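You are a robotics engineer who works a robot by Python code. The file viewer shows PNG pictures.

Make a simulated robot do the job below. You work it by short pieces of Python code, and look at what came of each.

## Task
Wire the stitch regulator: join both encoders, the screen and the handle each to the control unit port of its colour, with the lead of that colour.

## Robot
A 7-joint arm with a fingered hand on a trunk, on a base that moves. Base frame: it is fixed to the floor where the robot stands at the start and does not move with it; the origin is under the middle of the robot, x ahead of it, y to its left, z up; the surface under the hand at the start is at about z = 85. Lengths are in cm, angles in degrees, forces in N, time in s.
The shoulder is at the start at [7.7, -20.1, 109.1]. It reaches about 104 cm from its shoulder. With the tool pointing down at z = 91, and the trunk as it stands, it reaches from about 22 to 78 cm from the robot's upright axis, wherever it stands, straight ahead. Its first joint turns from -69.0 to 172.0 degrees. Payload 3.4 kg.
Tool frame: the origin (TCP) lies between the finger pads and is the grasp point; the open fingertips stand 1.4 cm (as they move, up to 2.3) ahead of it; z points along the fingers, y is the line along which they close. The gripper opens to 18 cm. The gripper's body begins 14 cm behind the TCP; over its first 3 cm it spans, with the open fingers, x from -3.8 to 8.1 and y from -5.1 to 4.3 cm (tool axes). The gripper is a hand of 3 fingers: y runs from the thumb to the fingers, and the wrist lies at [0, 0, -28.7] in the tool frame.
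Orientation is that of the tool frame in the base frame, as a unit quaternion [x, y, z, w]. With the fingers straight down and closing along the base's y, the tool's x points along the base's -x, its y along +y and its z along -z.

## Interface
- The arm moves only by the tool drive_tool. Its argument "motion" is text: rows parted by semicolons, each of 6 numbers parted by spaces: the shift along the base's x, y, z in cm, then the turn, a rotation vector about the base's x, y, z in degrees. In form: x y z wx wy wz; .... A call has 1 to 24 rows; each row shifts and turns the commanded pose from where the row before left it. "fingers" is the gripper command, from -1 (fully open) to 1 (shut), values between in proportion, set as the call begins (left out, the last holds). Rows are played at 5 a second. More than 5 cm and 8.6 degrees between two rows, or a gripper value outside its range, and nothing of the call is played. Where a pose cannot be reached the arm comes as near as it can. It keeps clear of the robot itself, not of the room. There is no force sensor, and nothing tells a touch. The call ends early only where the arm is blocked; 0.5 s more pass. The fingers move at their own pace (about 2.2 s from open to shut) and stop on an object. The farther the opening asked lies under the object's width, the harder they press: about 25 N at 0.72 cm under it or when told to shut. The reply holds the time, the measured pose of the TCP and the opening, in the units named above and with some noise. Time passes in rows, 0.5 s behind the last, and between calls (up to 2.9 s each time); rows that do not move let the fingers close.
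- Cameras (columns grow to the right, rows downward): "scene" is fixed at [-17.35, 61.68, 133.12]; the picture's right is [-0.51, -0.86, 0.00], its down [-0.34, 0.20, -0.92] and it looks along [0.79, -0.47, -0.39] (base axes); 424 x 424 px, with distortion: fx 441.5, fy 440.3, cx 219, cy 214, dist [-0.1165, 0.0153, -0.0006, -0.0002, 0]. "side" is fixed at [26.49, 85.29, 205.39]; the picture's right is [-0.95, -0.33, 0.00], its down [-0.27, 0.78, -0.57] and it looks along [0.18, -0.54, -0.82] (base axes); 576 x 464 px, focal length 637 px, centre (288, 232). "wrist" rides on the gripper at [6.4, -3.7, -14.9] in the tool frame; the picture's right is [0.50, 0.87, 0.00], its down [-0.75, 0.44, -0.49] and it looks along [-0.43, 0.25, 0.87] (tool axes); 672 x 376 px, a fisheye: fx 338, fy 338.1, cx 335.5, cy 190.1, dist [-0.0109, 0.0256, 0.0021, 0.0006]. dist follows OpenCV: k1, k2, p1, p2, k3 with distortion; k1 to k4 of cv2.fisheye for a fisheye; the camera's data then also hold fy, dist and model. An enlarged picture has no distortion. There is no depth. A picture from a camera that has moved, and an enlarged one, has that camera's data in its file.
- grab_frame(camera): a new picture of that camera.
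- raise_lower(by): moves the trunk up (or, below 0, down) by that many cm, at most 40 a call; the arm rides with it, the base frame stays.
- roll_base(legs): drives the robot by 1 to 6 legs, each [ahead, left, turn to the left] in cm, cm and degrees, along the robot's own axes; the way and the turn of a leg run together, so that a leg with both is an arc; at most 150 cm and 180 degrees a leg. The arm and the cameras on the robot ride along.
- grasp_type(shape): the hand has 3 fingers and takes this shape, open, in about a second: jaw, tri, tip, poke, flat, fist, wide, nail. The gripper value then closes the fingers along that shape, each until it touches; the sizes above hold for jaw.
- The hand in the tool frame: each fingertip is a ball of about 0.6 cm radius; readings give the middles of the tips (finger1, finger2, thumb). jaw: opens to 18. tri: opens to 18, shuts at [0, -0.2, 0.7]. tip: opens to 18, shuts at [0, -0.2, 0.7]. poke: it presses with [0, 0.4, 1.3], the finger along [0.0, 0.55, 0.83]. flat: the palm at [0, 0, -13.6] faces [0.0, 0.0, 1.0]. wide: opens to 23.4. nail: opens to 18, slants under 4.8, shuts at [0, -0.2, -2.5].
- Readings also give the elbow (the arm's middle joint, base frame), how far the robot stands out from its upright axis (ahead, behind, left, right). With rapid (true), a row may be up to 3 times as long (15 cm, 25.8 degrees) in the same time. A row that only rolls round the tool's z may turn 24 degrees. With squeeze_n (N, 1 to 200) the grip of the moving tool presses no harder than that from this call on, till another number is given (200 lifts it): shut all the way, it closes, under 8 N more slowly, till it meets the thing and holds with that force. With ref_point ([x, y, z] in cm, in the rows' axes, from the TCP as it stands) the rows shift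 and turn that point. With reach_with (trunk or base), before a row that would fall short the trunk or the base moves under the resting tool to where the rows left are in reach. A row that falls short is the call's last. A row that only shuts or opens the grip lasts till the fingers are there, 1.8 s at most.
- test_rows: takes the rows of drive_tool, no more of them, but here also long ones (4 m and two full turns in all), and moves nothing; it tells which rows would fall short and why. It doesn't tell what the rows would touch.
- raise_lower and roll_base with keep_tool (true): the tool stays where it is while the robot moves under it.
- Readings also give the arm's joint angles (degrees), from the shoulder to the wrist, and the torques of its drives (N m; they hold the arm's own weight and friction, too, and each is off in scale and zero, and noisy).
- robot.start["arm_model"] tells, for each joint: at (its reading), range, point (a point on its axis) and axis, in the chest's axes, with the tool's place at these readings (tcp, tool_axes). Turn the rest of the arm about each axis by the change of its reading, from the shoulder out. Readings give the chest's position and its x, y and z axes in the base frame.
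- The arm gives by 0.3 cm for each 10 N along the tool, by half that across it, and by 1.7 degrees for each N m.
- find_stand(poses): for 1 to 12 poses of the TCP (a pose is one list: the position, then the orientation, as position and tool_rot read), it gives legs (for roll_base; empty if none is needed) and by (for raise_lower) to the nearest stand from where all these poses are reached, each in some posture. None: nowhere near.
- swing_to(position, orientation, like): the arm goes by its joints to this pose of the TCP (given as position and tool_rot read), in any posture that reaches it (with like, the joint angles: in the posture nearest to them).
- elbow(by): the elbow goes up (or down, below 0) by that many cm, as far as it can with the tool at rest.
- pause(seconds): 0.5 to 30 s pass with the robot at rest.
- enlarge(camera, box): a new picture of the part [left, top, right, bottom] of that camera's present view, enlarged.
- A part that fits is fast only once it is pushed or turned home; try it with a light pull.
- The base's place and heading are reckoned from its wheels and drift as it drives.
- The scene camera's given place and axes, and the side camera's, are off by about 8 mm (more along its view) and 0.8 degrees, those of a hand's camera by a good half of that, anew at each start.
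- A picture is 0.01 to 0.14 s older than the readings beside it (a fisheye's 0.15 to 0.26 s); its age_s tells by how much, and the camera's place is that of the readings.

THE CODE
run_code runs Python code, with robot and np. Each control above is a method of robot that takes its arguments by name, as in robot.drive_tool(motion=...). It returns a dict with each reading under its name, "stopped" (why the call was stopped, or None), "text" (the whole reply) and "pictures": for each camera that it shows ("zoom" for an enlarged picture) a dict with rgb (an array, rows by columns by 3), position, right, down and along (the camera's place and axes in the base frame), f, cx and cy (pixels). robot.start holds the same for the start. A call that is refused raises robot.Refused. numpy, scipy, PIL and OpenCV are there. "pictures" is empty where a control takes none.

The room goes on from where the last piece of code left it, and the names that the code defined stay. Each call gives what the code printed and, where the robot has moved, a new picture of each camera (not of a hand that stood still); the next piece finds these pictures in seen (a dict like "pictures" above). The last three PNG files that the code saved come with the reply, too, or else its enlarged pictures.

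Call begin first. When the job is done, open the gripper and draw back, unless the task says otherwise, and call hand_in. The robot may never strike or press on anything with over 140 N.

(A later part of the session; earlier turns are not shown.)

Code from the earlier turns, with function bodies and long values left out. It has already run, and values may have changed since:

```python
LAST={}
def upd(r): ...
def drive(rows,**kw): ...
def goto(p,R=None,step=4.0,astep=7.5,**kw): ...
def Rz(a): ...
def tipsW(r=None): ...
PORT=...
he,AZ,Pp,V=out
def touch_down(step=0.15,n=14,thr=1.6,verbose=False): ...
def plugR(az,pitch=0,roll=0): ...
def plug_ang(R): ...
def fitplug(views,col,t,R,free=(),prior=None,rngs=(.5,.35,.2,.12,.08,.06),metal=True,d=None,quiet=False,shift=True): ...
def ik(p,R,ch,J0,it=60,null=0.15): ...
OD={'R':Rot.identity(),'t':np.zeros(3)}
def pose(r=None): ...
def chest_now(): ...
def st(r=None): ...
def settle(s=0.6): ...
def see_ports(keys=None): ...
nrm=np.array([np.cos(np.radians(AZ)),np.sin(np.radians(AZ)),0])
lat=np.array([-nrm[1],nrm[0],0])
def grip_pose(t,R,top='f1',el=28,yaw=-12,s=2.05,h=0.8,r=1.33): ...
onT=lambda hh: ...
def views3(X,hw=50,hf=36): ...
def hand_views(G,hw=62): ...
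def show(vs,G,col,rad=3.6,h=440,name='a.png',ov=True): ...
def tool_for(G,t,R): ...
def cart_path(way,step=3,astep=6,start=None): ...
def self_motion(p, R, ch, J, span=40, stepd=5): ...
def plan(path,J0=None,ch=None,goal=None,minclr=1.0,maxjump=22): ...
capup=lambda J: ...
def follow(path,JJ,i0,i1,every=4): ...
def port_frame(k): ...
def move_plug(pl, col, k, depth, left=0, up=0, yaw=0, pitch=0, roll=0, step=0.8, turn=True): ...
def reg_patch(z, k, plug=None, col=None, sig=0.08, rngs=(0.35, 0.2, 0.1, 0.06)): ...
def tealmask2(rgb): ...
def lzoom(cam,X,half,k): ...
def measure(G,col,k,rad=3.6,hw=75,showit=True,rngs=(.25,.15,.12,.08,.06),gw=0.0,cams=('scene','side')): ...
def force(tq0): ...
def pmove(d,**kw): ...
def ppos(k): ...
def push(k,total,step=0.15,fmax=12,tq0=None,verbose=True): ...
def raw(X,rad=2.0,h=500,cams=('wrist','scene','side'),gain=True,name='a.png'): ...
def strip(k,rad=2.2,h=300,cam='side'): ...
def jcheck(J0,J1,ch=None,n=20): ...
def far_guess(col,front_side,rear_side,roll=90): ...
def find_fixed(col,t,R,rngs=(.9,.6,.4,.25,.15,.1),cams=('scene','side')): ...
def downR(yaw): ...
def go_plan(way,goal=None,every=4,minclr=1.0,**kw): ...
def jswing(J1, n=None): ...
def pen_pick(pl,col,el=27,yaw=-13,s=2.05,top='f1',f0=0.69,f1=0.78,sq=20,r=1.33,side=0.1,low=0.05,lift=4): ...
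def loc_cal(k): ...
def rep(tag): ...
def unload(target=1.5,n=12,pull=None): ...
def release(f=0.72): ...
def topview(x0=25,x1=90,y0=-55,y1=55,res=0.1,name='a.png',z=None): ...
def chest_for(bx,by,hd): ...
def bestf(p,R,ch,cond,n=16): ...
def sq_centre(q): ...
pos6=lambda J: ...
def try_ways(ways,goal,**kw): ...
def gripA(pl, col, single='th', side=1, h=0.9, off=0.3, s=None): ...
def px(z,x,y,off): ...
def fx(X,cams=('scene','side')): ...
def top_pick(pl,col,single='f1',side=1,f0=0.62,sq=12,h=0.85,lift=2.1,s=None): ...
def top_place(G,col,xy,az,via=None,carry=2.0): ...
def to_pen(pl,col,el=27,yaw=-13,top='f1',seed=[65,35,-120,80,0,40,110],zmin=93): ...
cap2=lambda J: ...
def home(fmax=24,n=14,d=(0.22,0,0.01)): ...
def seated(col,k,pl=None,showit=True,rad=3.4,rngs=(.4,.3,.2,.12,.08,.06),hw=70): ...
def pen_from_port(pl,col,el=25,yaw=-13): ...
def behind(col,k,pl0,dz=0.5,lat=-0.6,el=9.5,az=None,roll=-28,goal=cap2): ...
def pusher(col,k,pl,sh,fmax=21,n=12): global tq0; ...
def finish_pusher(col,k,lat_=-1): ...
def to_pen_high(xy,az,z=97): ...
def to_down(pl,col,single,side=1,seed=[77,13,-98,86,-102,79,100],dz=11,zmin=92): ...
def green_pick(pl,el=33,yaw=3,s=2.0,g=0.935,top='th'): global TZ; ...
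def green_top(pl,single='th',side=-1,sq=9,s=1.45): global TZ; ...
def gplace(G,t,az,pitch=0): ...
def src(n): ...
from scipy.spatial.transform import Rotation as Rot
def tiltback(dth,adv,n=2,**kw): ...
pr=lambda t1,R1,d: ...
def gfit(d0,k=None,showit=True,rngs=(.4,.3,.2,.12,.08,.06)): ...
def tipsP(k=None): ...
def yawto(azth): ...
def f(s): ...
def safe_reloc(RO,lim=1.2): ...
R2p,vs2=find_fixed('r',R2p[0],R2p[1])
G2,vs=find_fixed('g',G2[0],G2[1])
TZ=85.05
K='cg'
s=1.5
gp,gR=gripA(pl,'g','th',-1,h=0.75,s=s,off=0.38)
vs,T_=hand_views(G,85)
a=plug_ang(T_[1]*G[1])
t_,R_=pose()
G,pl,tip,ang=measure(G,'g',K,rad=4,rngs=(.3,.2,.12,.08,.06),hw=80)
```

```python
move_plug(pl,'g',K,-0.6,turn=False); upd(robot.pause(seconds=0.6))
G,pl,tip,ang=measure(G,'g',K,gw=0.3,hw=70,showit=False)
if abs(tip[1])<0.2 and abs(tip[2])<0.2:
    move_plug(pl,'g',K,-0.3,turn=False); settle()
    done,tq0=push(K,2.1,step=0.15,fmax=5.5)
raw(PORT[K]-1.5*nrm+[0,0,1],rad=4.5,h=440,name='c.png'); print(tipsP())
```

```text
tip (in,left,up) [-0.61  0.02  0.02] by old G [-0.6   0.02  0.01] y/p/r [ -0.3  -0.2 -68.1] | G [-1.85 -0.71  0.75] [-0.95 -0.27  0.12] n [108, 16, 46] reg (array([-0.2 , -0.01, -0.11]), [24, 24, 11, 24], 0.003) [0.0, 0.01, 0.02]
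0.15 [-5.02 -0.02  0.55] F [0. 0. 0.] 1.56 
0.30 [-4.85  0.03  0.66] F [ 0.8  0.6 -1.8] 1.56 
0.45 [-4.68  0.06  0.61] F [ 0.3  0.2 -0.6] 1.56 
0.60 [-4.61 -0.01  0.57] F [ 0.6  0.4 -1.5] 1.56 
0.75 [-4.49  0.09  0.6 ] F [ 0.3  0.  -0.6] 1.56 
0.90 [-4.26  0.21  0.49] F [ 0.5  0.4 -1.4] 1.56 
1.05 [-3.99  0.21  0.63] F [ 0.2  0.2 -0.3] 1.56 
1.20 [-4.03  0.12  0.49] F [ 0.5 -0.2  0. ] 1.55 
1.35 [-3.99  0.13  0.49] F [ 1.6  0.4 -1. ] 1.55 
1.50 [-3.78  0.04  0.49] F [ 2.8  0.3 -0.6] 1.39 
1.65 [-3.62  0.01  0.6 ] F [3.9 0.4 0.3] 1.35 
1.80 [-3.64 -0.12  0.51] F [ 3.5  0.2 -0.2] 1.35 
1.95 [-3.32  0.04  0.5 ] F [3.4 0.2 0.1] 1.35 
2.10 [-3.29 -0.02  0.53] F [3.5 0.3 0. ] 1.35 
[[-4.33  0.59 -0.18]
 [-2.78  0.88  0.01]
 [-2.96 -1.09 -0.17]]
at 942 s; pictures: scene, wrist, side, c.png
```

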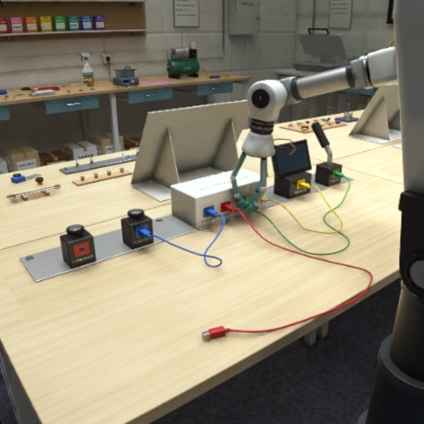

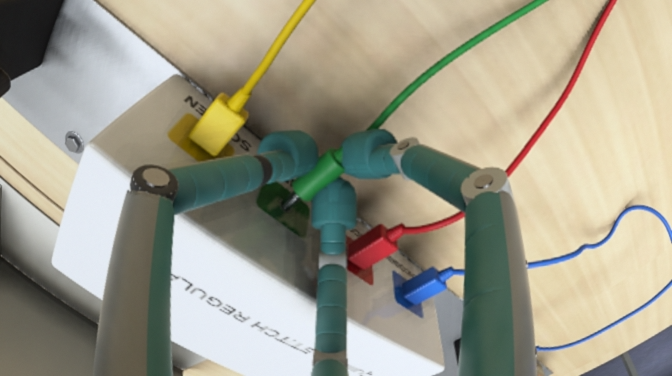

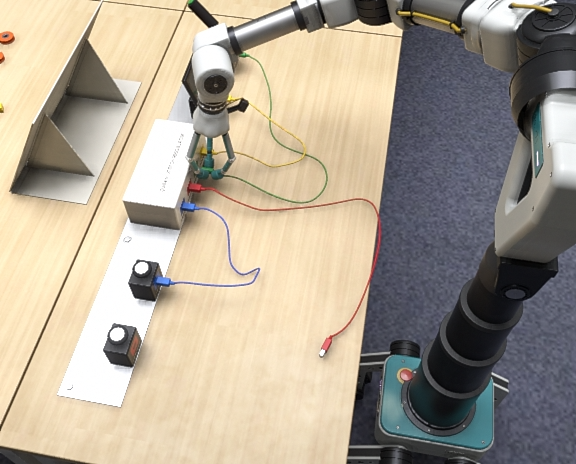

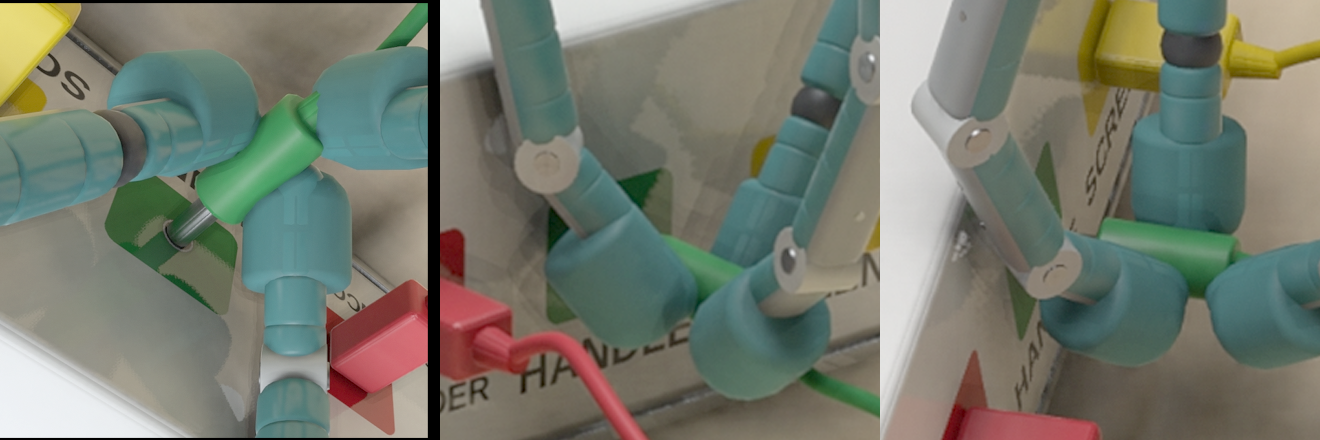

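```python
drive([np.zeros(6)]*2,fingers=1.0,squeeze_n=2.5); tiltback(4,0.03); tiltback(4,0.03)
drive([np.zeros(6),np.r_[-0.15*nrm,0,0,0],np.r_[-0.25*nrm,0,0,0],np.r_[-0.3*nrm,0,0,0]],fingers=0.66); print(LAST['finger_gap'],tipsP().tolist())
p2=gfit(-1.5,showit=False,rngs=(.5,.4,.3,.2,.12,.08,.06)); d0=Rz(AZ).inv().apply(p2[0]-PORT[K])[0]
Rt=Rot.from_rotvec(-np.radians(36)*lat)*yawto(AZ-90)
piv=PORT[K]+Rz(AZ).apply([d0-2.0+0.15,0,0.0]); pt=piv-Rt.apply([0,-0.4,0.7]); print(pt-pose()[0])
goto(pt,Rt,step=0.3,astep=4); st(); p2=gfit(d0)
```

```text
tilt 10.4 piv [-3.06 -0.19 -0.16] F [ 3.9  0.7 -1. ] 1.27
tilt 14.5 piv [-2.99 -0.19 -0.11] F [ 4.9  1.  -2.4] 1.27
3.05 [[-5.75, 0.77, -0.56], [-2.26, 1.69, 0.34], [-3.15, -1.98, -0.09]]
shoulder [-1.22 -0.03 -0.  ] [ 1.2  1.7 -1.3] tips [[-5.79, 0.78, -0.54], [-2.3, 1.71, 0.36], [-3.18, -1.96, -0.07]]
[ 0.41  0.34 -0.05]
t 949.0 pos [74.66 -0.26 89.91] az/el/roll [7.9, 54.2, 90.0] gap 3.18 J [63, 54, -87, 94, -139, 49, 149] clr 22.3 
shoulder [-1.28 -0.04 -0.02] [ 1.1  1.8 -2.2] tips [[-4.56, 1.38, -1.28], [-1.48, 1.31, 0.82], [-3.07, -1.98, -0.24]]
at 950 s; pictures: scene, wrist, side, a.png
```

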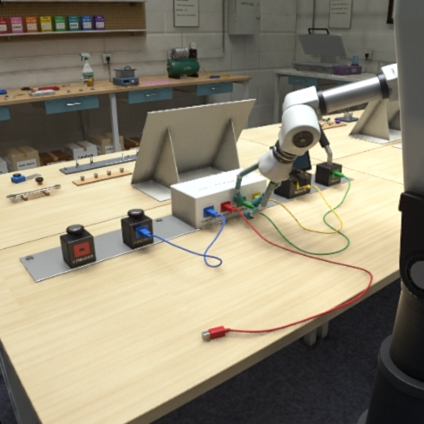

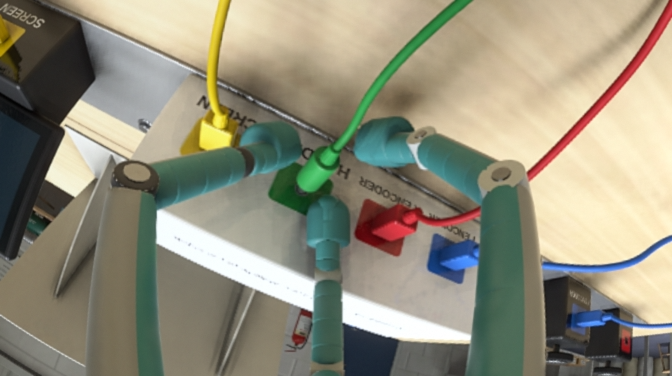

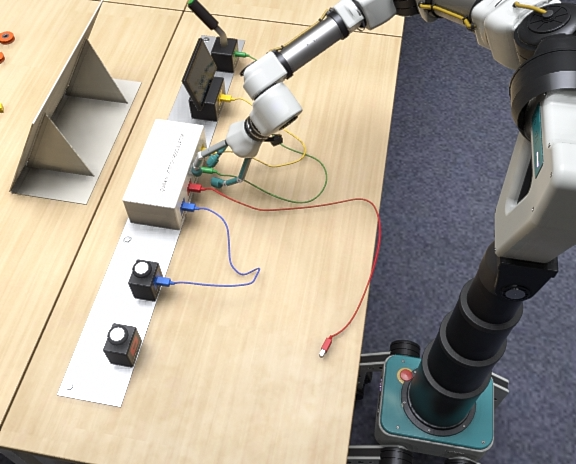

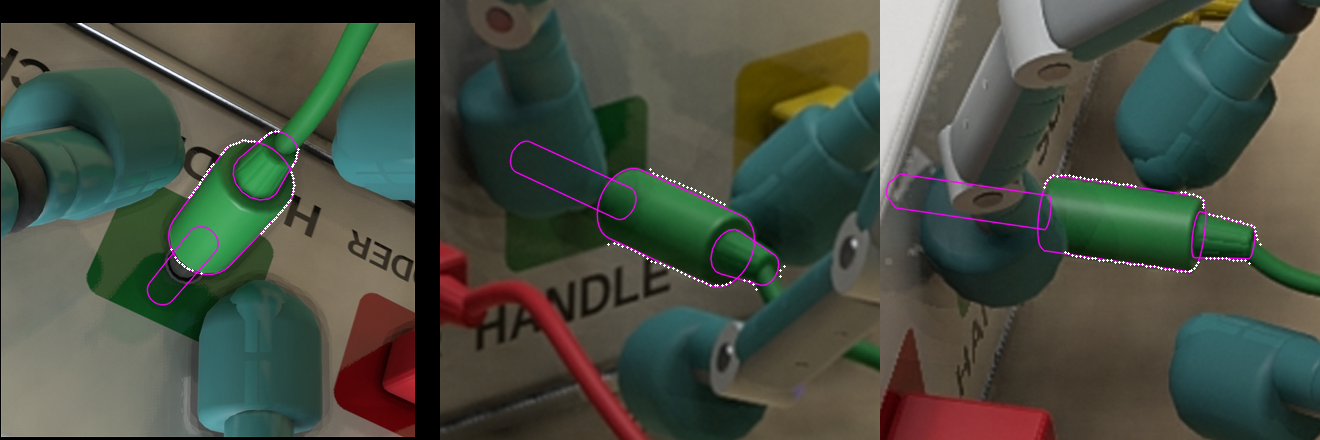

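```python
pmove([-0.08,0.25,0.25]); settle(); print(tipsP().tolist())
drive([np.zeros(6)]*4,fingers=0.78,squeeze_n=5); print(LAST['fingertips'])
drive([np.zeros(6)]*5,fingers=1.0,squeeze_n=22); print(LAST['fingertips'],LAST['finger_gap'],tipsP().tolist())
pmove([0.05,0,0]); tq0=np.array(LAST['joint torques'])
for i in range(14):
    pmove([0.2,0,0.005]); rep(i); print('    ',tipsP().tolist())
    if force(tq0)[0]>17: break
settle(); raw(PORT[K]-1.5*nrm+[0,0,0.5],rad=3.5,h=440,name='c.png')
```

```text
[[-4.51, 1.8, -1.01], [-1.44, 1.72, 1.09], [-3.03, -1.56, 0.03]]
[[1.27, 0.73, 0.62], [-1.02, 0.52, 0.61], [-0.03, -1.59, 0.63]]
[[0.74, 0.56, 0.46], [-0.17, 0.54, 0.31], [-0.03, -1.49, 0.62]] 1.85 [[-3.76, 1.17, -0.2], [-3.11, 1.14, 0.46], [-3.06, -0.89, 0.12]]
0 [-3.36  0.57  0.7 ] F [ 3.6 -0.1 -0.9] 1.85
     [[-3.67, 1.13, -0.14], [-3.06, 1.02, 0.53], [-2.98, -0.92, 0.22]]
1 [-3.3   0.72  0.74] F [ 5.5 -0.3 -0. ] 1.87
     [[-3.51, 1.21, -0.08], [-3.02, 1.1, 0.49], [-2.92, -0.83, 0.31]]
2 [-3.3   0.77  0.53] F [ 6.6 -0.5 -0.4] 1.94
     [[-3.64, 1.2, -0.35], [-3.02, 1.16, 0.28], [-2.93, -0.78, 0.1]]
3 [-3.09  0.73  0.62] F [ 8.  -0.3 -0.7] 1.93
     [[-3.43, 1.16, -0.26], [-2.73, 1.1, 0.51], [-2.72, -0.81, 0.18]]
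4 [-2.68  0.64  0.54] F [ 6.8 -0.6 -0.6] 1.94
     [[-3.14, 0.97, -0.26], [-2.32, 1.0, 0.43], [-2.31, -0.91, 0.1]]
5 [-2.68  0.61  0.7 ] F [ 6.5 -0.5 -0.4] 1.94
     [[-2.89, 0.9, -0.08], [-2.4, 0.88, 0.55], [-2.3, -0.94, 0.26]]
6 [-2.5   0.66  0.63] F [ 6.3 -0.4  1.1] 1.9
     [[-2.72, 0.95, -0.15], [-2.22, 0.94, 0.48], [-2.13, -0.88, 0.19]]
7 [-2.23  0.7   0.62] F [ 7.1 -0.7 -0.4] 1.86
     [[-2.45, 0.99, -0.16], [-1.95, 0.98, 0.47], [-1.86, -0.84, 0.18]]
8 [-2.02  0.76  0.61] F [ 8.1 -0.9 -0.5] 1.86
     [[-2.24, 1.05, -0.17], [-1.74, 1.04, 0.46], [-1.65, -0.78, 0.17]]
9 [-1.98  0.76  0.59] F [10.2 -1.3 -0.3] 1.92
     [[-2.2, 1.05, -0.19], [-1.7, 1.03, 0.44], [-1.61, -0.79, 0.15]]
10 [-2.07  0.57  0.64] F [13.1 -0.9  0.2] 1.93
     [[-2.47, 0.85, -0.26], [-1.79, 0.84, 0.49], [-1.7, -0.98, 0.2]]
11 [-1.92  0.41  0.47] F [13.4  1.7 -0.6] 1.98
     [[-2.16, 0.93, -0.38], [-1.81, 0.92, 0.38], [-1.62, -1.14, 0.04]]
12 [-1.87  0.4   0.47] F [16.8  2.6 -0.9] 2.01
     [[-2.11, 0.92, -0.38], [-1.76, 0.92, 0.38], [-1.57, -1.15, 0.04]]
13 [-1.71  0.53  0.54] F [20.   2.6 -1. ] 2.03
     [[-2.14, 0.96, -0.41], [-1.69, 1.06, 0.25], [-1.42, -1.02, 0.11]]
at 965 s; pictures: scene, wrist, side, c.png
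```

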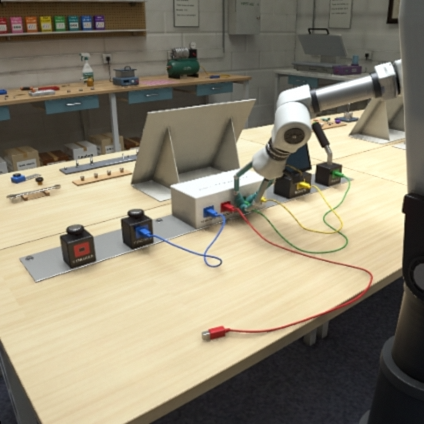

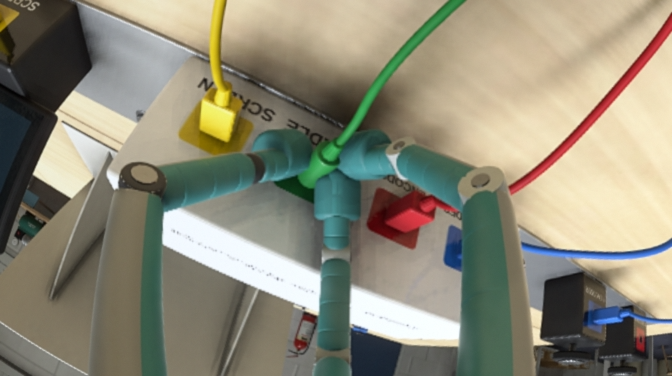

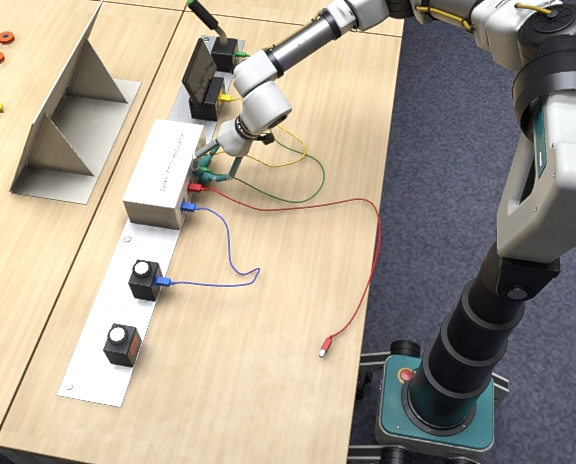

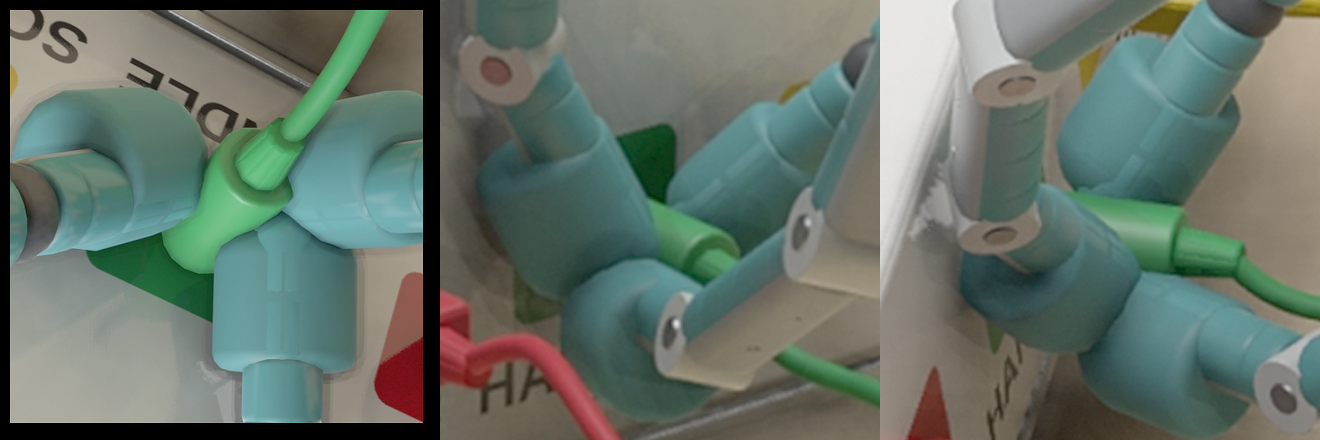

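```python
unload(pull=3); print(tipsP().tolist()); pmove([0.15,0,0])
drive([np.zeros(6),np.r_[-0.1*nrm,0,0,0],np.r_[-0.25*nrm,0,0,0],np.r_[-0.4*nrm,0,0,0],np.r_[-0.5*nrm,0,0,0]],fingers=0.66); print(LAST['finger_gap'])
pmove([-0.6,0,0.1]); pmove([-0.7,0.3,0.5]); tiltback(-8,-0.4); pmove([0,0,1.0]); tiltback(-8,-0.5);  pmove([-0.3,0,1.5]); pmove([-0.3,0,1.5]); settle()
p2,sh=seated('g',K); st()
```

```text
pulled [-1.98  0.37  0.67] F [-4.7  1.4  2.4] 1.89
[[-2.26, 1.01, -0.16], [-1.84, 0.97, 0.53], [-1.69, -0.94, 0.28]]
3.11
tilt 27.7 piv [-4.49  0.27  0.75] F [-2.8 -0.9 -0.4] 3.09
tilt 19.6 piv [-5.01  0.47  1.69] F [-3.1 -0.6  0.8] 3.09
cg shoulder (in,left,up) [0.01 0.04 0.04] y/p/r [ 0.3 -0.5 -3.1] n [60, 45, 83] reg [-0.   -0.01 -0.  ]
t 977.0 pos [72.16 -0.12 94.91] az/el/roll [7.7, 70.6, 89.9] gap 3.09 J [72, 53, -88, 89, -115, 63, 133] clr 31.6
at 977 s; pictures: scene, wrist, side, a.png
```

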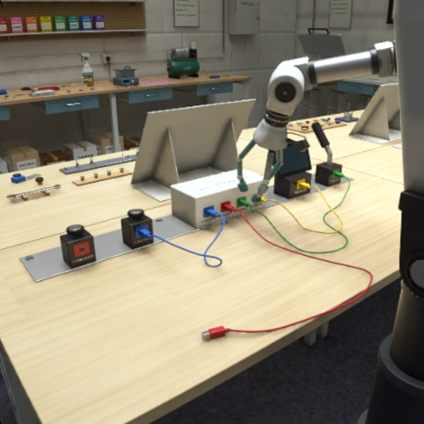

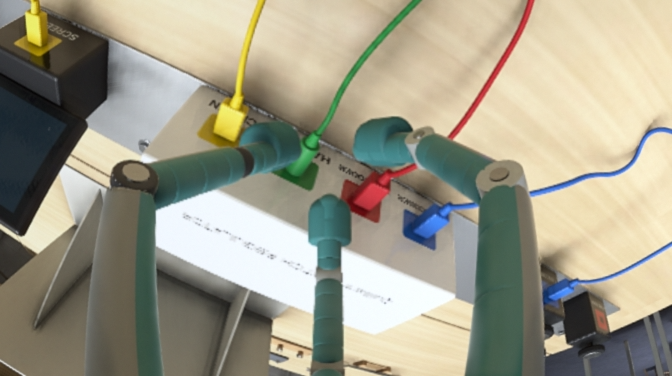

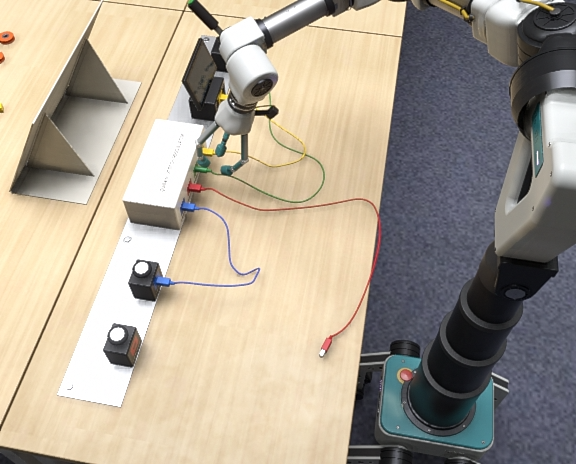

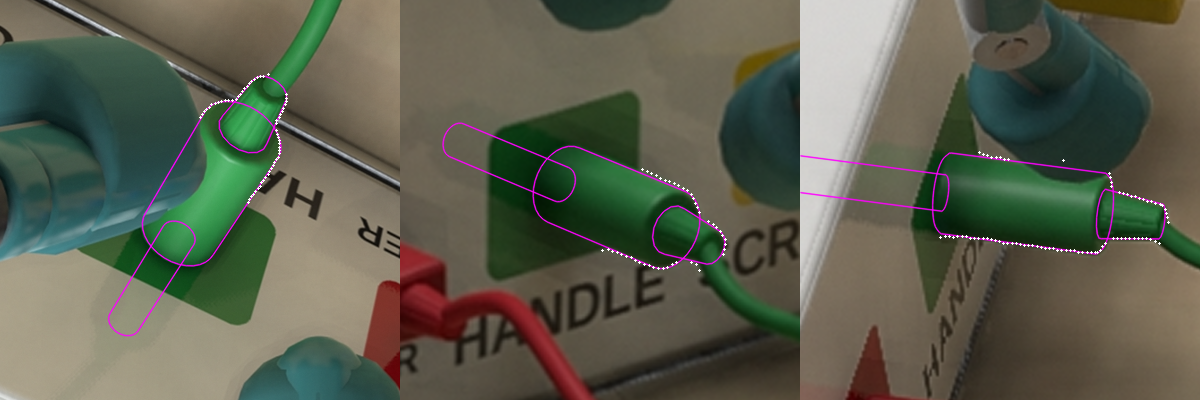

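```python
p,R=pose(); goto(p-8*nrm+[0,0,4],R,step=2); goto([56,8,101],yawto(AZ-60),fingers=0.5)
r=upd(robot.roll_base(legs=[[0,13.5,0]])); print(r['stopped'],r['robot x, y, heading']); upd(robot.pause(seconds=3)); st()
ch=chest_now()
for xy,az in [((46,32),92),((46,30),100),((48,34),100),((44,28),100),((48,36),110),((50,38),105)]:
    gp,gR=grip_pose(np.r_[xy,TZ+.8],plugR(az,0,90),el=26,yaw=-13); out=[]
    for dz in (12,0):
        J,e,m,pts,axs=ik(gp+[0,0,dz],gR,ch,[42,70,-110,110,0,30,95],40,0.02); out.append((np.round(J).astype(int).tolist(),round(float(e),1),round(m)))
    print(xy,az,out)
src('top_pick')
```

```text
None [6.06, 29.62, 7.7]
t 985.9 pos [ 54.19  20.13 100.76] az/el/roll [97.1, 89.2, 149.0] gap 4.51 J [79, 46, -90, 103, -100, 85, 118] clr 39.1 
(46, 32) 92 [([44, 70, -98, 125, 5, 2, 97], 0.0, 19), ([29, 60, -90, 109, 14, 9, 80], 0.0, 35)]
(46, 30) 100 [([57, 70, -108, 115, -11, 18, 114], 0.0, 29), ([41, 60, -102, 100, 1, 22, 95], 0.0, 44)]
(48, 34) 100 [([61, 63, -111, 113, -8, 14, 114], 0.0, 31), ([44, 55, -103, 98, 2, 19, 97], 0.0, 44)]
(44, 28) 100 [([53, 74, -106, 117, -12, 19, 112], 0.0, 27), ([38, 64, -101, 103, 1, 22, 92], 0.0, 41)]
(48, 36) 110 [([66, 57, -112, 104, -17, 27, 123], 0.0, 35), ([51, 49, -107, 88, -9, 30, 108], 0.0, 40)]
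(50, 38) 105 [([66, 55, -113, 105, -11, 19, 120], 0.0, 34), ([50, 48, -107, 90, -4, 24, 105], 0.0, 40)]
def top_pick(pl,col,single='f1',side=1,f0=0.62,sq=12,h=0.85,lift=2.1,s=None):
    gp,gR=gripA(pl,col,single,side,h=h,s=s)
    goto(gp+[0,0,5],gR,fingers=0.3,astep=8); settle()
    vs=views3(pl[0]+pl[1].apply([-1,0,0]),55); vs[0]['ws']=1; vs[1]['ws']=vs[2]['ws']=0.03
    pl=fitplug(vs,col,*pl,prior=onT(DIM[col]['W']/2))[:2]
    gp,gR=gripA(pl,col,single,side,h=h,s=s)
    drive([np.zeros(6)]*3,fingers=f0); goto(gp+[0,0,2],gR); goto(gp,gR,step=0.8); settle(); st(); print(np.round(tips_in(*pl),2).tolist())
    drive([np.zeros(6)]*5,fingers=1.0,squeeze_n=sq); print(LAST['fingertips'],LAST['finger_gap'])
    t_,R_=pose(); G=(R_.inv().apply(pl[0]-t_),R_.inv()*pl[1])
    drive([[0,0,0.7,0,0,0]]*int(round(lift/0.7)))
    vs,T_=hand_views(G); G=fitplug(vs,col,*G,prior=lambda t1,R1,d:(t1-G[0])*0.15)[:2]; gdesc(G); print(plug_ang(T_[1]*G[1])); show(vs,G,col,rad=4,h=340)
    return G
at 986 s; pictures: scene, wrist, side
```

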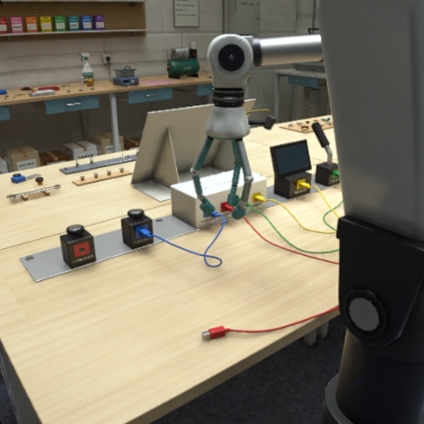

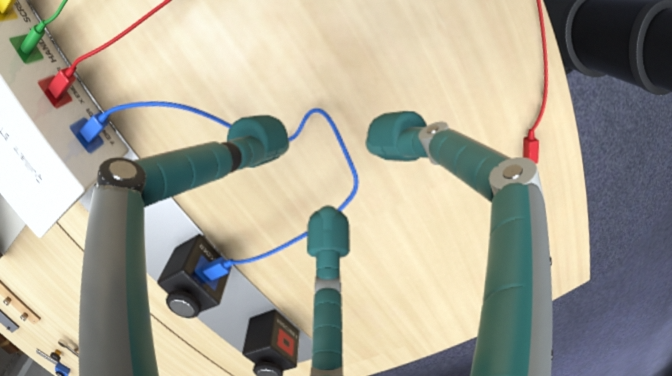

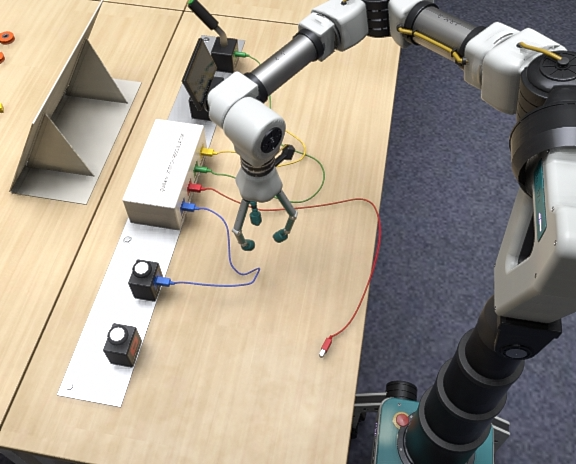

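```python
RO=[]
for p_,az in [([54,30,99],AZ-60),([56,42,97],AZ-90),([52,46,99],AZ-75)]:
    goto(p_,yawto(az),fingers=0.3); upd(robot.pause(seconds=0.6)); RO.append(see_ports(['dr']))
safe_reloc(RO); st()
R2p,vs2=find_fixed('r',R2p[0],R2p[1])
for single,side in [('f1',1),('f1',-1),('th',1),('th',-1)]:
    gp,gR=gripA(R2p,'r',single,side)
    for j7 in(90,-90):
        J=ik(gp+[0,0,5],gR,chest_now(),[75,25,-100,110,-108,78,j7],60,0.03); 
        if J[1]<0.1: print(single,side,np.round(J[0]),round(J[2]))
```

```text
['dr'] ['dr'] ['dr'] reloc [-0.36  0.83  0.02 -0.06 -0.04  0.21] rms 3.45
tool shift [-0.38  0.82  0.01]
t 994.0 pos [51.43 48.4  99.11] az/el/roll [-31.2, 89.4, 35.5] gap 6.26 J [76, 10, -89, 80, -104, 87, 146] clr 36.9 
plug [36.71 33.03 85.76] az/pitch/roll [81.3  0.1 88. ] n [227, 184] med 0.0097 {} sh [0.06 0.06]
f1 1 [  57.   35.  -84.  118. -120.   90.  159.] 13
f1 -1 [  76.   32. -107.  118. -112.   75.  -12.] 26
f1 -1 [  71.   33. -100.  118. -115.   80.  -14.] 26
th 1 [  78.   31. -108.  117. -111.   73.  -72.] 27
th 1 [  73.   33. -103.  117. -113.   78.  -74.] 27
th -1 [  71.   33. -101.  118. -114.   79.  106.] 26
at 994 s; pictures: scene, wrist, side, 1904_zoom.png, 1905_zoom.png, 1906_zoom.png
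```

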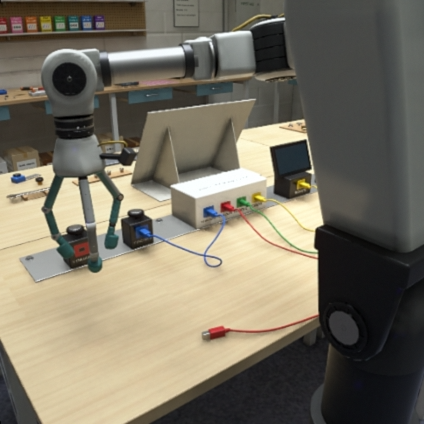

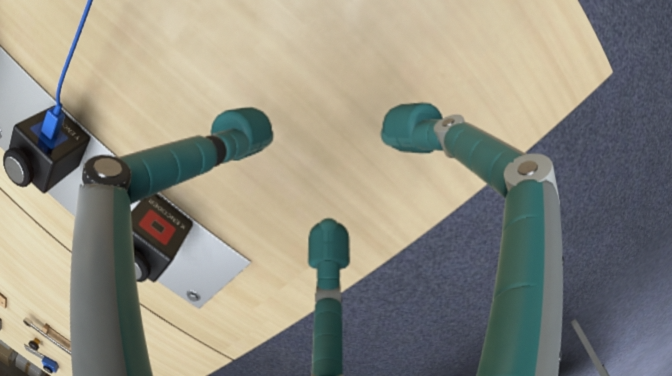

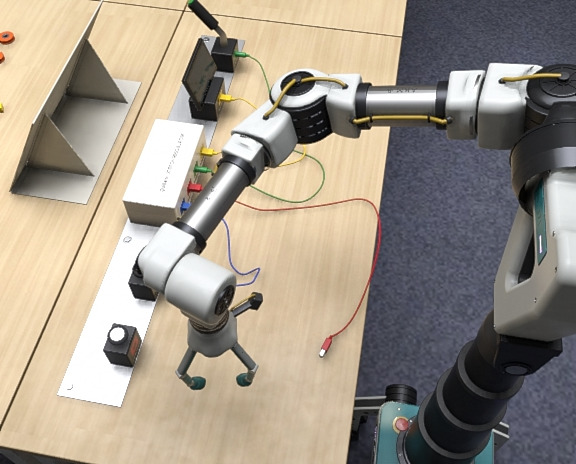

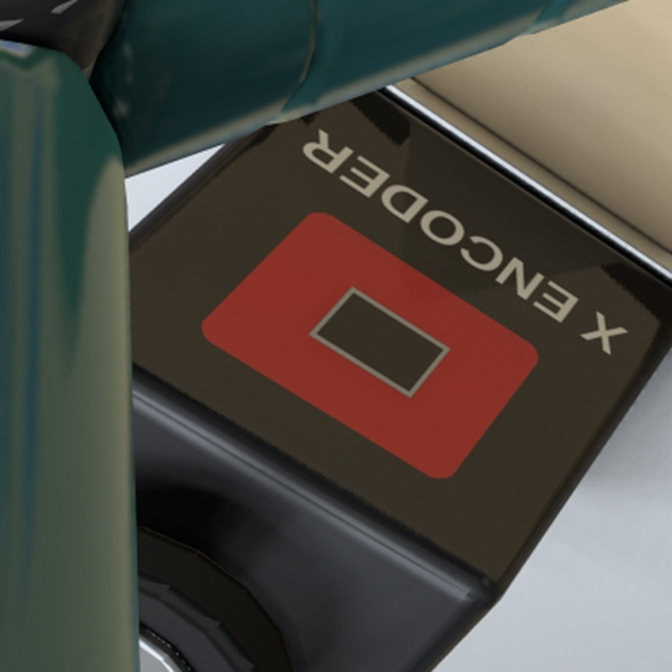

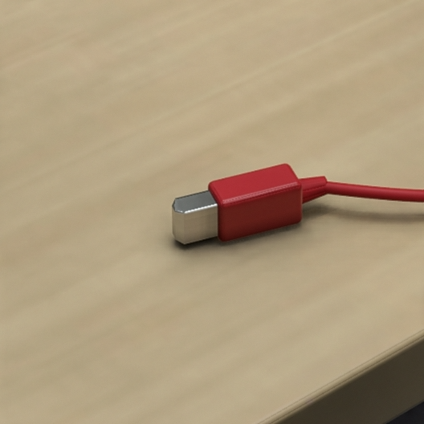

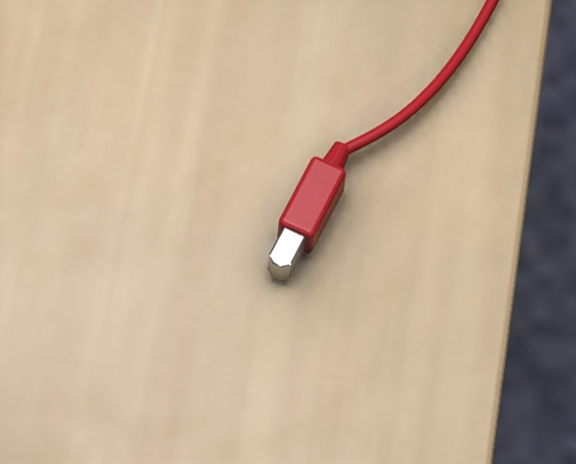

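```python
def rest(tol=0.12,n=12):
    ps=[]
    for i in range(n):
        upd(robot.pause(seconds=0.7)); ps.append(np.array(LAST['position']))
        if len(ps)>=4 and np.ptp(ps[-4:],axis=0).max()<tol*2.2: break
    return len(ps)
dR=Rot.from_rotvec([-0.06,-0.04,0.21],degrees=True).inv(); c0=pose()[0]; OD['R']=dR*OD['R']; OD['t']=dR.apply(OD['t']-c0)+c0-[-0.36,0.83,0.02]
RO=[]; print(rest()); st(); RO.append(see_ports(['dr']))
for p_,az in [([55,40,97],AZ-80),([54,32,99],AZ-60)]:
    goto(p_,yawto(az),step=2); print(rest()); RO.append(see_ports(['dr']))
safe_reloc(RO); st(); print(OD['R'].as_rotvec(degrees=True),OD['t'])
```

```text
4
t 996.8 pos [51.66 47.52 98.97] az/el/roll [-17.3, 89.5, 49.7] gap 6.26 J [76, 10, -89, 81, -104, 87, 146] clr 36.8 
['dr'] 4
['dr'] 4
['dr'] reloc [-0.04 -0.17 -0.06 -0.    0.01 -0.04] rms 0.13
tool shift [-0.04 -0.17 -0.06]
t 1008.1 pos [53.94 31.77 99.1 ] az/el/roll [-158.8, 89.8, -106.6] gap 6.26 J [77, 32, -89, 95, -102, 85, 124] clr 37.7 
[ 0.01 -0.05  0.69] [-0.35 -0.04 -0.09]
at 1008 s; pictures: scene, wrist, side, 1914_zoom.png, 1922_zoom.png, 1930_zoom.png
```

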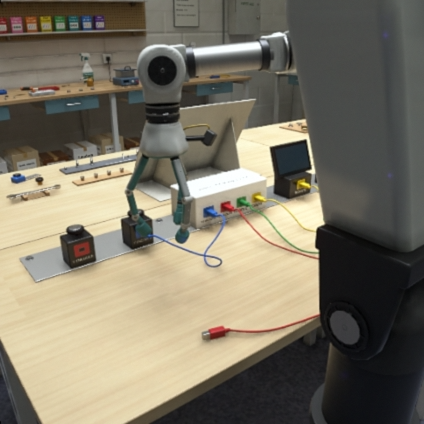

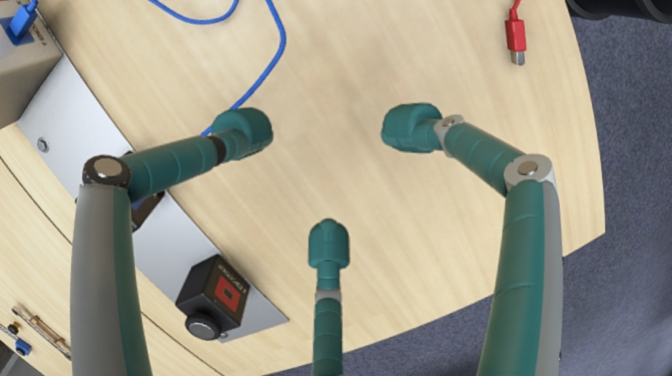

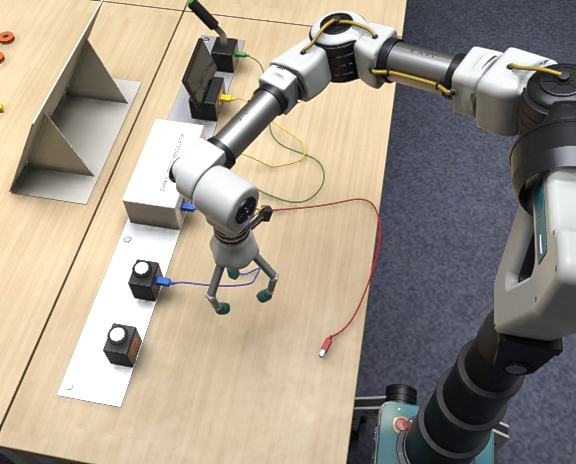

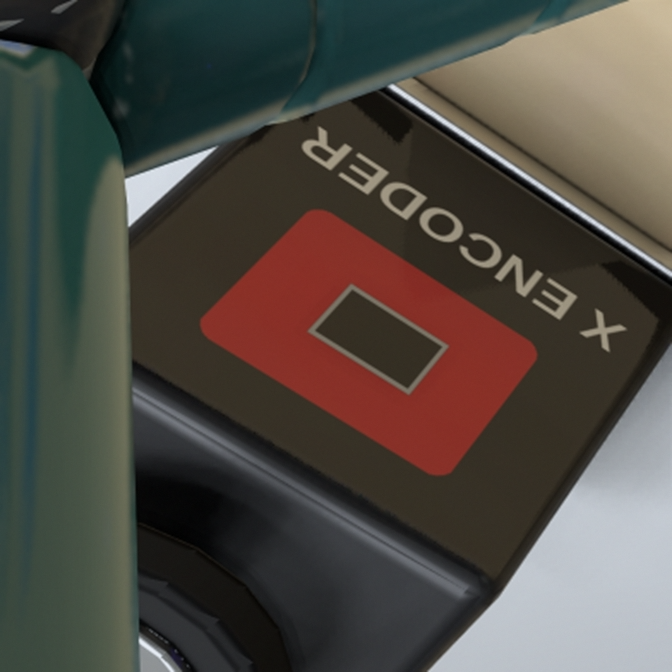

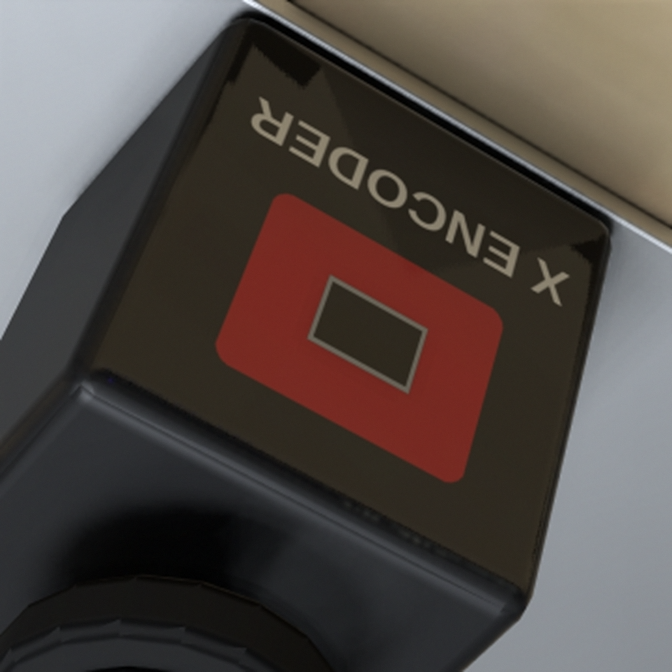

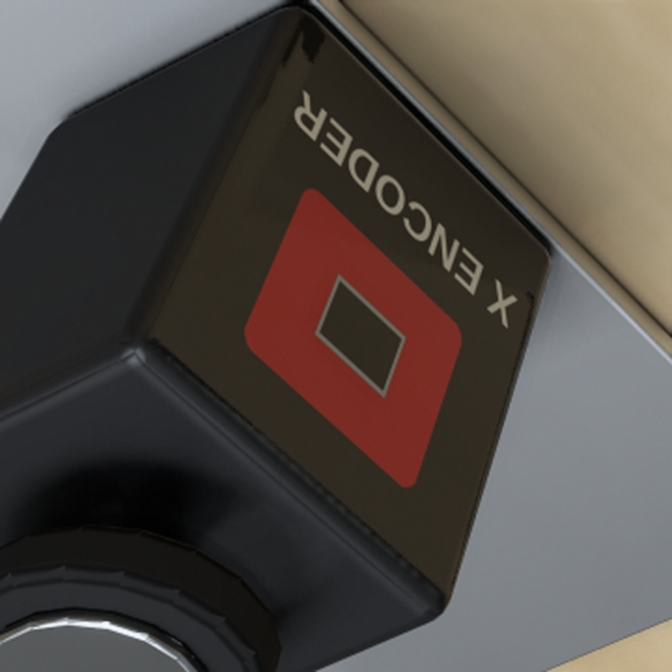

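```python
TZ=84.97
gp,gR=gripA(R2p,'r','th',-1); goto(gp+[0,0,9],gR,step=2.5); rest(); st()
G=top_pick(R2p,'r','th',-1,f0=0.62,sq=12,h=0.9)
```

```text
t 1012.9 pos [36.17 31.76 95.44] az/el/roll [69.7, 89.8, 78.2] gap 6.26 J [74, 31, -98, 121, -110, 83, 109] clr 34.7 
plug [36.59 32.79 85.79] az/pitch/roll [81.2  0.1 89.4] n [204, 211, 112] med 0.0049 {} sh [0.   0.42 0.26]
t 1017.9 pos [36.01 31.25 86.55] az/el/roll [14.2, 89.7, 22.8] gap 3.4 J [67, 30, -104, 114, -120, 76, 107] clr 25.7 
[[-3.67, -0.0, -1.5], [0.39, 0.1, -1.57], [-1.66, 0.1, 2.06]]
[[0.45, 0.5, 0.63], [-0.48, 0.46, 0.65], [-0.02, -1.48, 0.6]] 1.43
plug [-1.6  -0.73  0.76] az/pitch/roll [-176.5    1.3  -92.1] n [108, 10, 90] med 0.007 {} sh [0.   0.13 0.33]
in hand: origin [-1.6  -0.73  0.76] axis [-1.   -0.06  0.02] off-axis 88.7 tips in plug [[-1.96, 0.11, -1.01], [-1.05, 0.19, -1.11], [-1.6, 0.06, 1.02]]
[77.9 -1.2 87.7]
at 1021 s; pictures: scene, wrist, side, a.png
```

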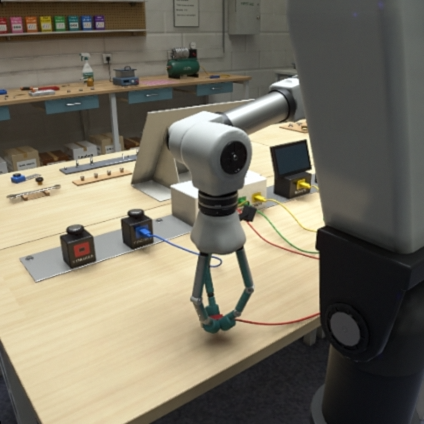

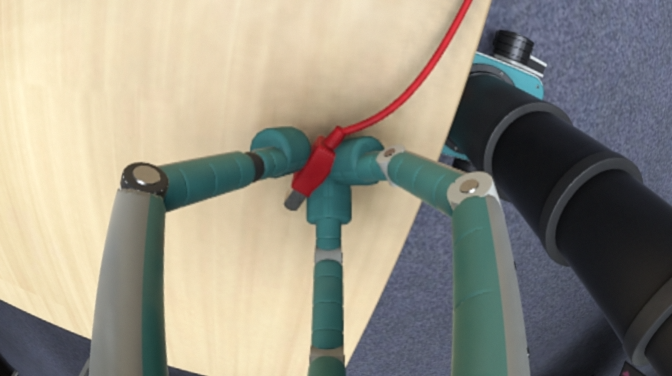

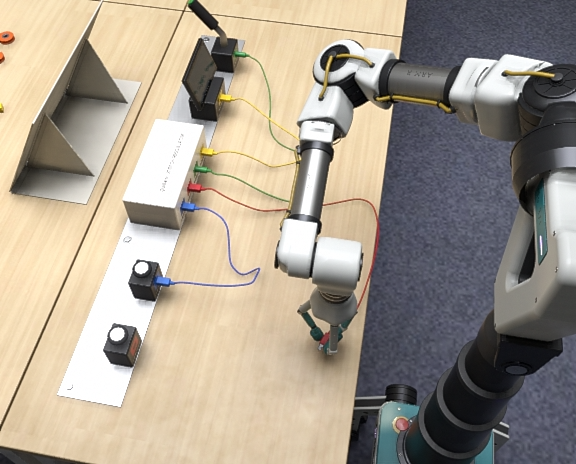

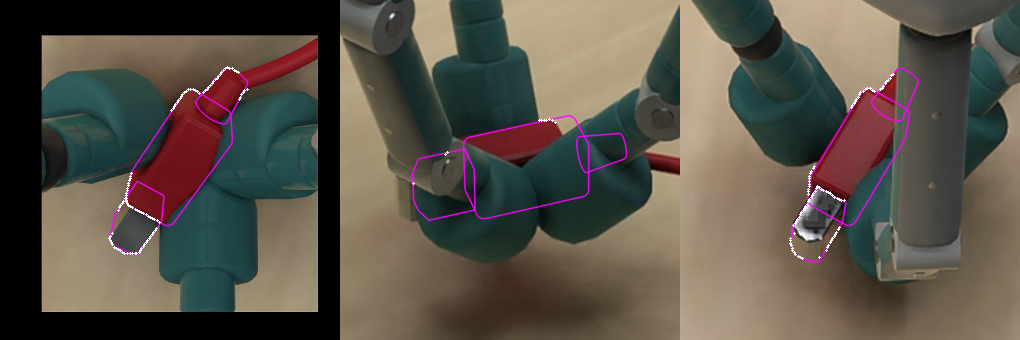

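```python
goto(*tool_for(G,np.array([50,30,TZ+3]),plugR(100,0,90)),step=1.3,astep=5)
goto(*tool_for(G,np.array([46,36,TZ+2.8]),plugR(110,0,90)),step=1.3,astep=5); rest()
R2p=top_place(G,'r',[46,36],110); st()
```

```text
t 1029.1 pos [46.02 34.36 88.43] az/el/roll [159.2, 87.5, 135.8] gap 1.37 J [73, 27, -103, 97, -106, 72, 58] clr 27.4 
plug [46.8  35.92 85.78] az/pitch/roll [93.4  0.  89. ] n [189, 220, 188] med 0.0065 {} sh [0.01 0.27 0.15]
t 1034.4 pos [45.92 34.25 92.56] az/el/roll [171.0, 87.5, 147.2] gap 3.79 J [76, 28, -101, 100, -103, 76, 59] clr 31.6
at 1034 s; pictures: scene, wrist, side, a.png
```

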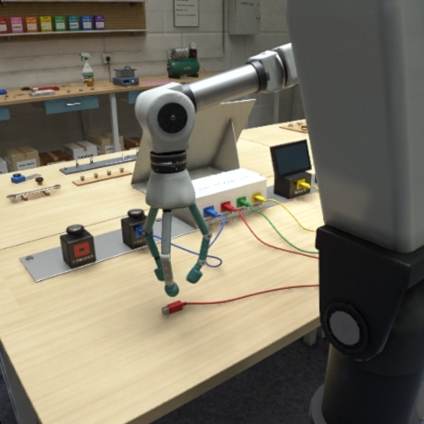

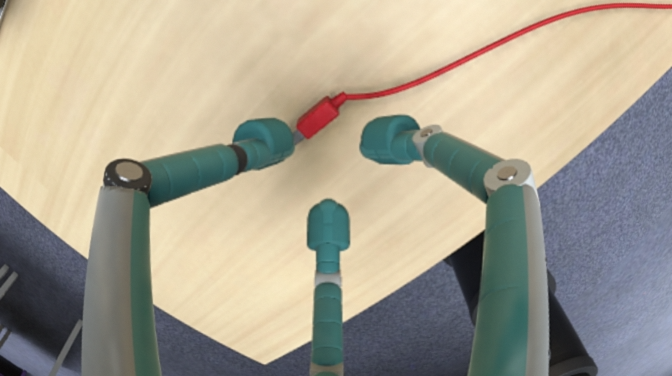

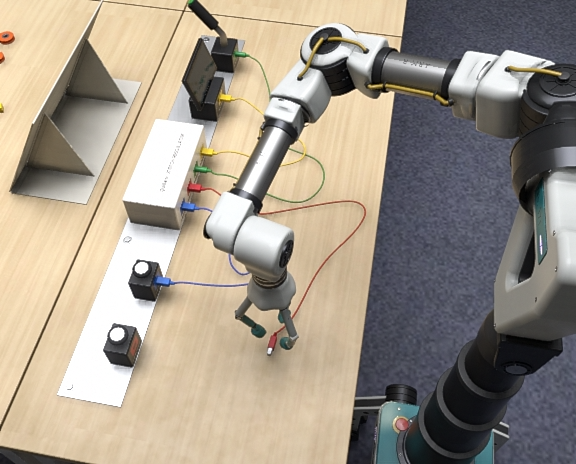

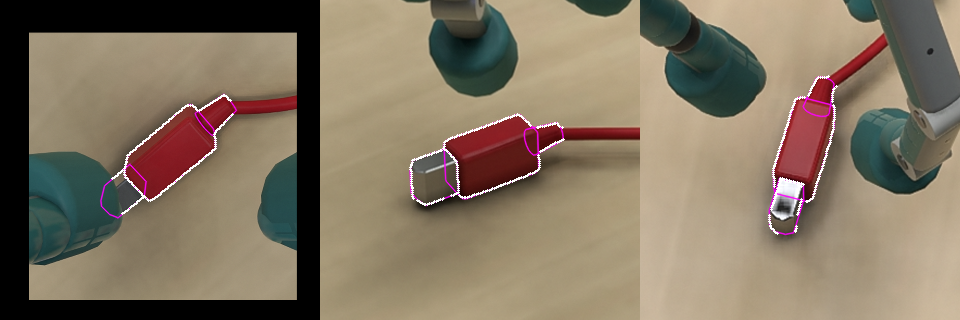

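```python
gp,gR=grip_pose(*R2p,el=26,yaw=-13)
for by in (34,37,40,43):
    ch=chest_for(10.2-0.143*by,by,7.7); out=[]
    for dz in (12,4.5,0):
        J,e,m,pts,axs=ik(gp+[0,0,dz],gR,ch,[45,75,-110,110,10,30,85],40,0.01); out.append((np.round(J).astype(int).tolist(),round(float(e),1),round(m)))
    print(by,out)
```

```text
34 [([51, 72, -105, 121, 9, 10, 94], 0.0, 23), ([41, 66, -100, 113, 18, 12, 81], 0.0, 31), ([38, 62, -100, 106, 22, 15, 76], 0.0, 38)]
37 [([52, 75, -106, 119, 5, 15, 98], 0.0, 25), ([43, 68, -102, 111, 15, 17, 84], 0.0, 33), ([39, 64, -102, 104, 19, 20, 78], 0.0, 40)]
40 [([53, 78, -106, 116, 2, 20, 100], 0.0, 28), ([44, 71, -104, 108, 12, 22, 87], 0.0, 36), ([40, 66, -103, 102, 16, 24, 81], 0.0, 42)]
43 [([53, 80, -106, 114, 0, 25, 102], 0.0, 30), ([45, 73, -104, 105, 10, 27, 89], 0.0, 39), ([41, 68, -104, 99, 14, 29, 83], 0.0, 43)]
at 1034 s; pictures: none, as the robot has not moved
```

```python
goto([50,27,101],pose()[1],step=2.5)
r=upd(robot.roll_base(legs=[[0,11.5,0]])); print(r['stopped'],r['robot x, y, heading']); rest(); st()
pl=to_pen(R2p,'r',el=26,seed=[53,79,-106,115,1,22,100]); st()
```

```text
None [4.58, 41.97, 7.5]
t 1046.3 pos [ 48.28  39.91 101.05] az/el/roll [-177.0, 87.5, 159.0] gap 3.79 J [84, 38, -98, 104, -95, 82, 51] clr 40.3 
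[  51.   77. -103.  115.   -3.   21.  105.] 1.1374233532693354e-14 28.987699003502982
tcp zmin 98.7, tcp nearest to faces -24.2, wrist -23.0 (z 130), clr 16.2
t 1053.7 pos [46.51 34.73 98.68] az/el/roll [80.6, 26.5, -120.1] gap 3.79 J [48, 77, -100, 115, -5, 21, 107] clr 16.7 
cost 2 margin 33 clr 9.7 end 9.7 endJ [39, 71, -97, 104, 4, 25, 95]
t 1054.9 pos [46.89 33.59 91.13] az/el/roll [80.3, 25.6, -119.9] gap 3.79 J [38, 71, -96, 105, 4, 25, 94] clr 9.9 
plug [46.76 35.86 85.77] az/pitch/roll [93.2 -0.2 90. ] n [206, 190, 187] med 0.006 {} sh [0.   0.29 0.23]
t 1056.5 pos [46.8  33.57 91.12] az/el/roll [80.5, 26.0, -119.6] gap 6.21 J [39, 71, -96, 105, 4, 24, 95] clr 10.0
at 1056 s; pictures: scene, wrist, side, a.png
```

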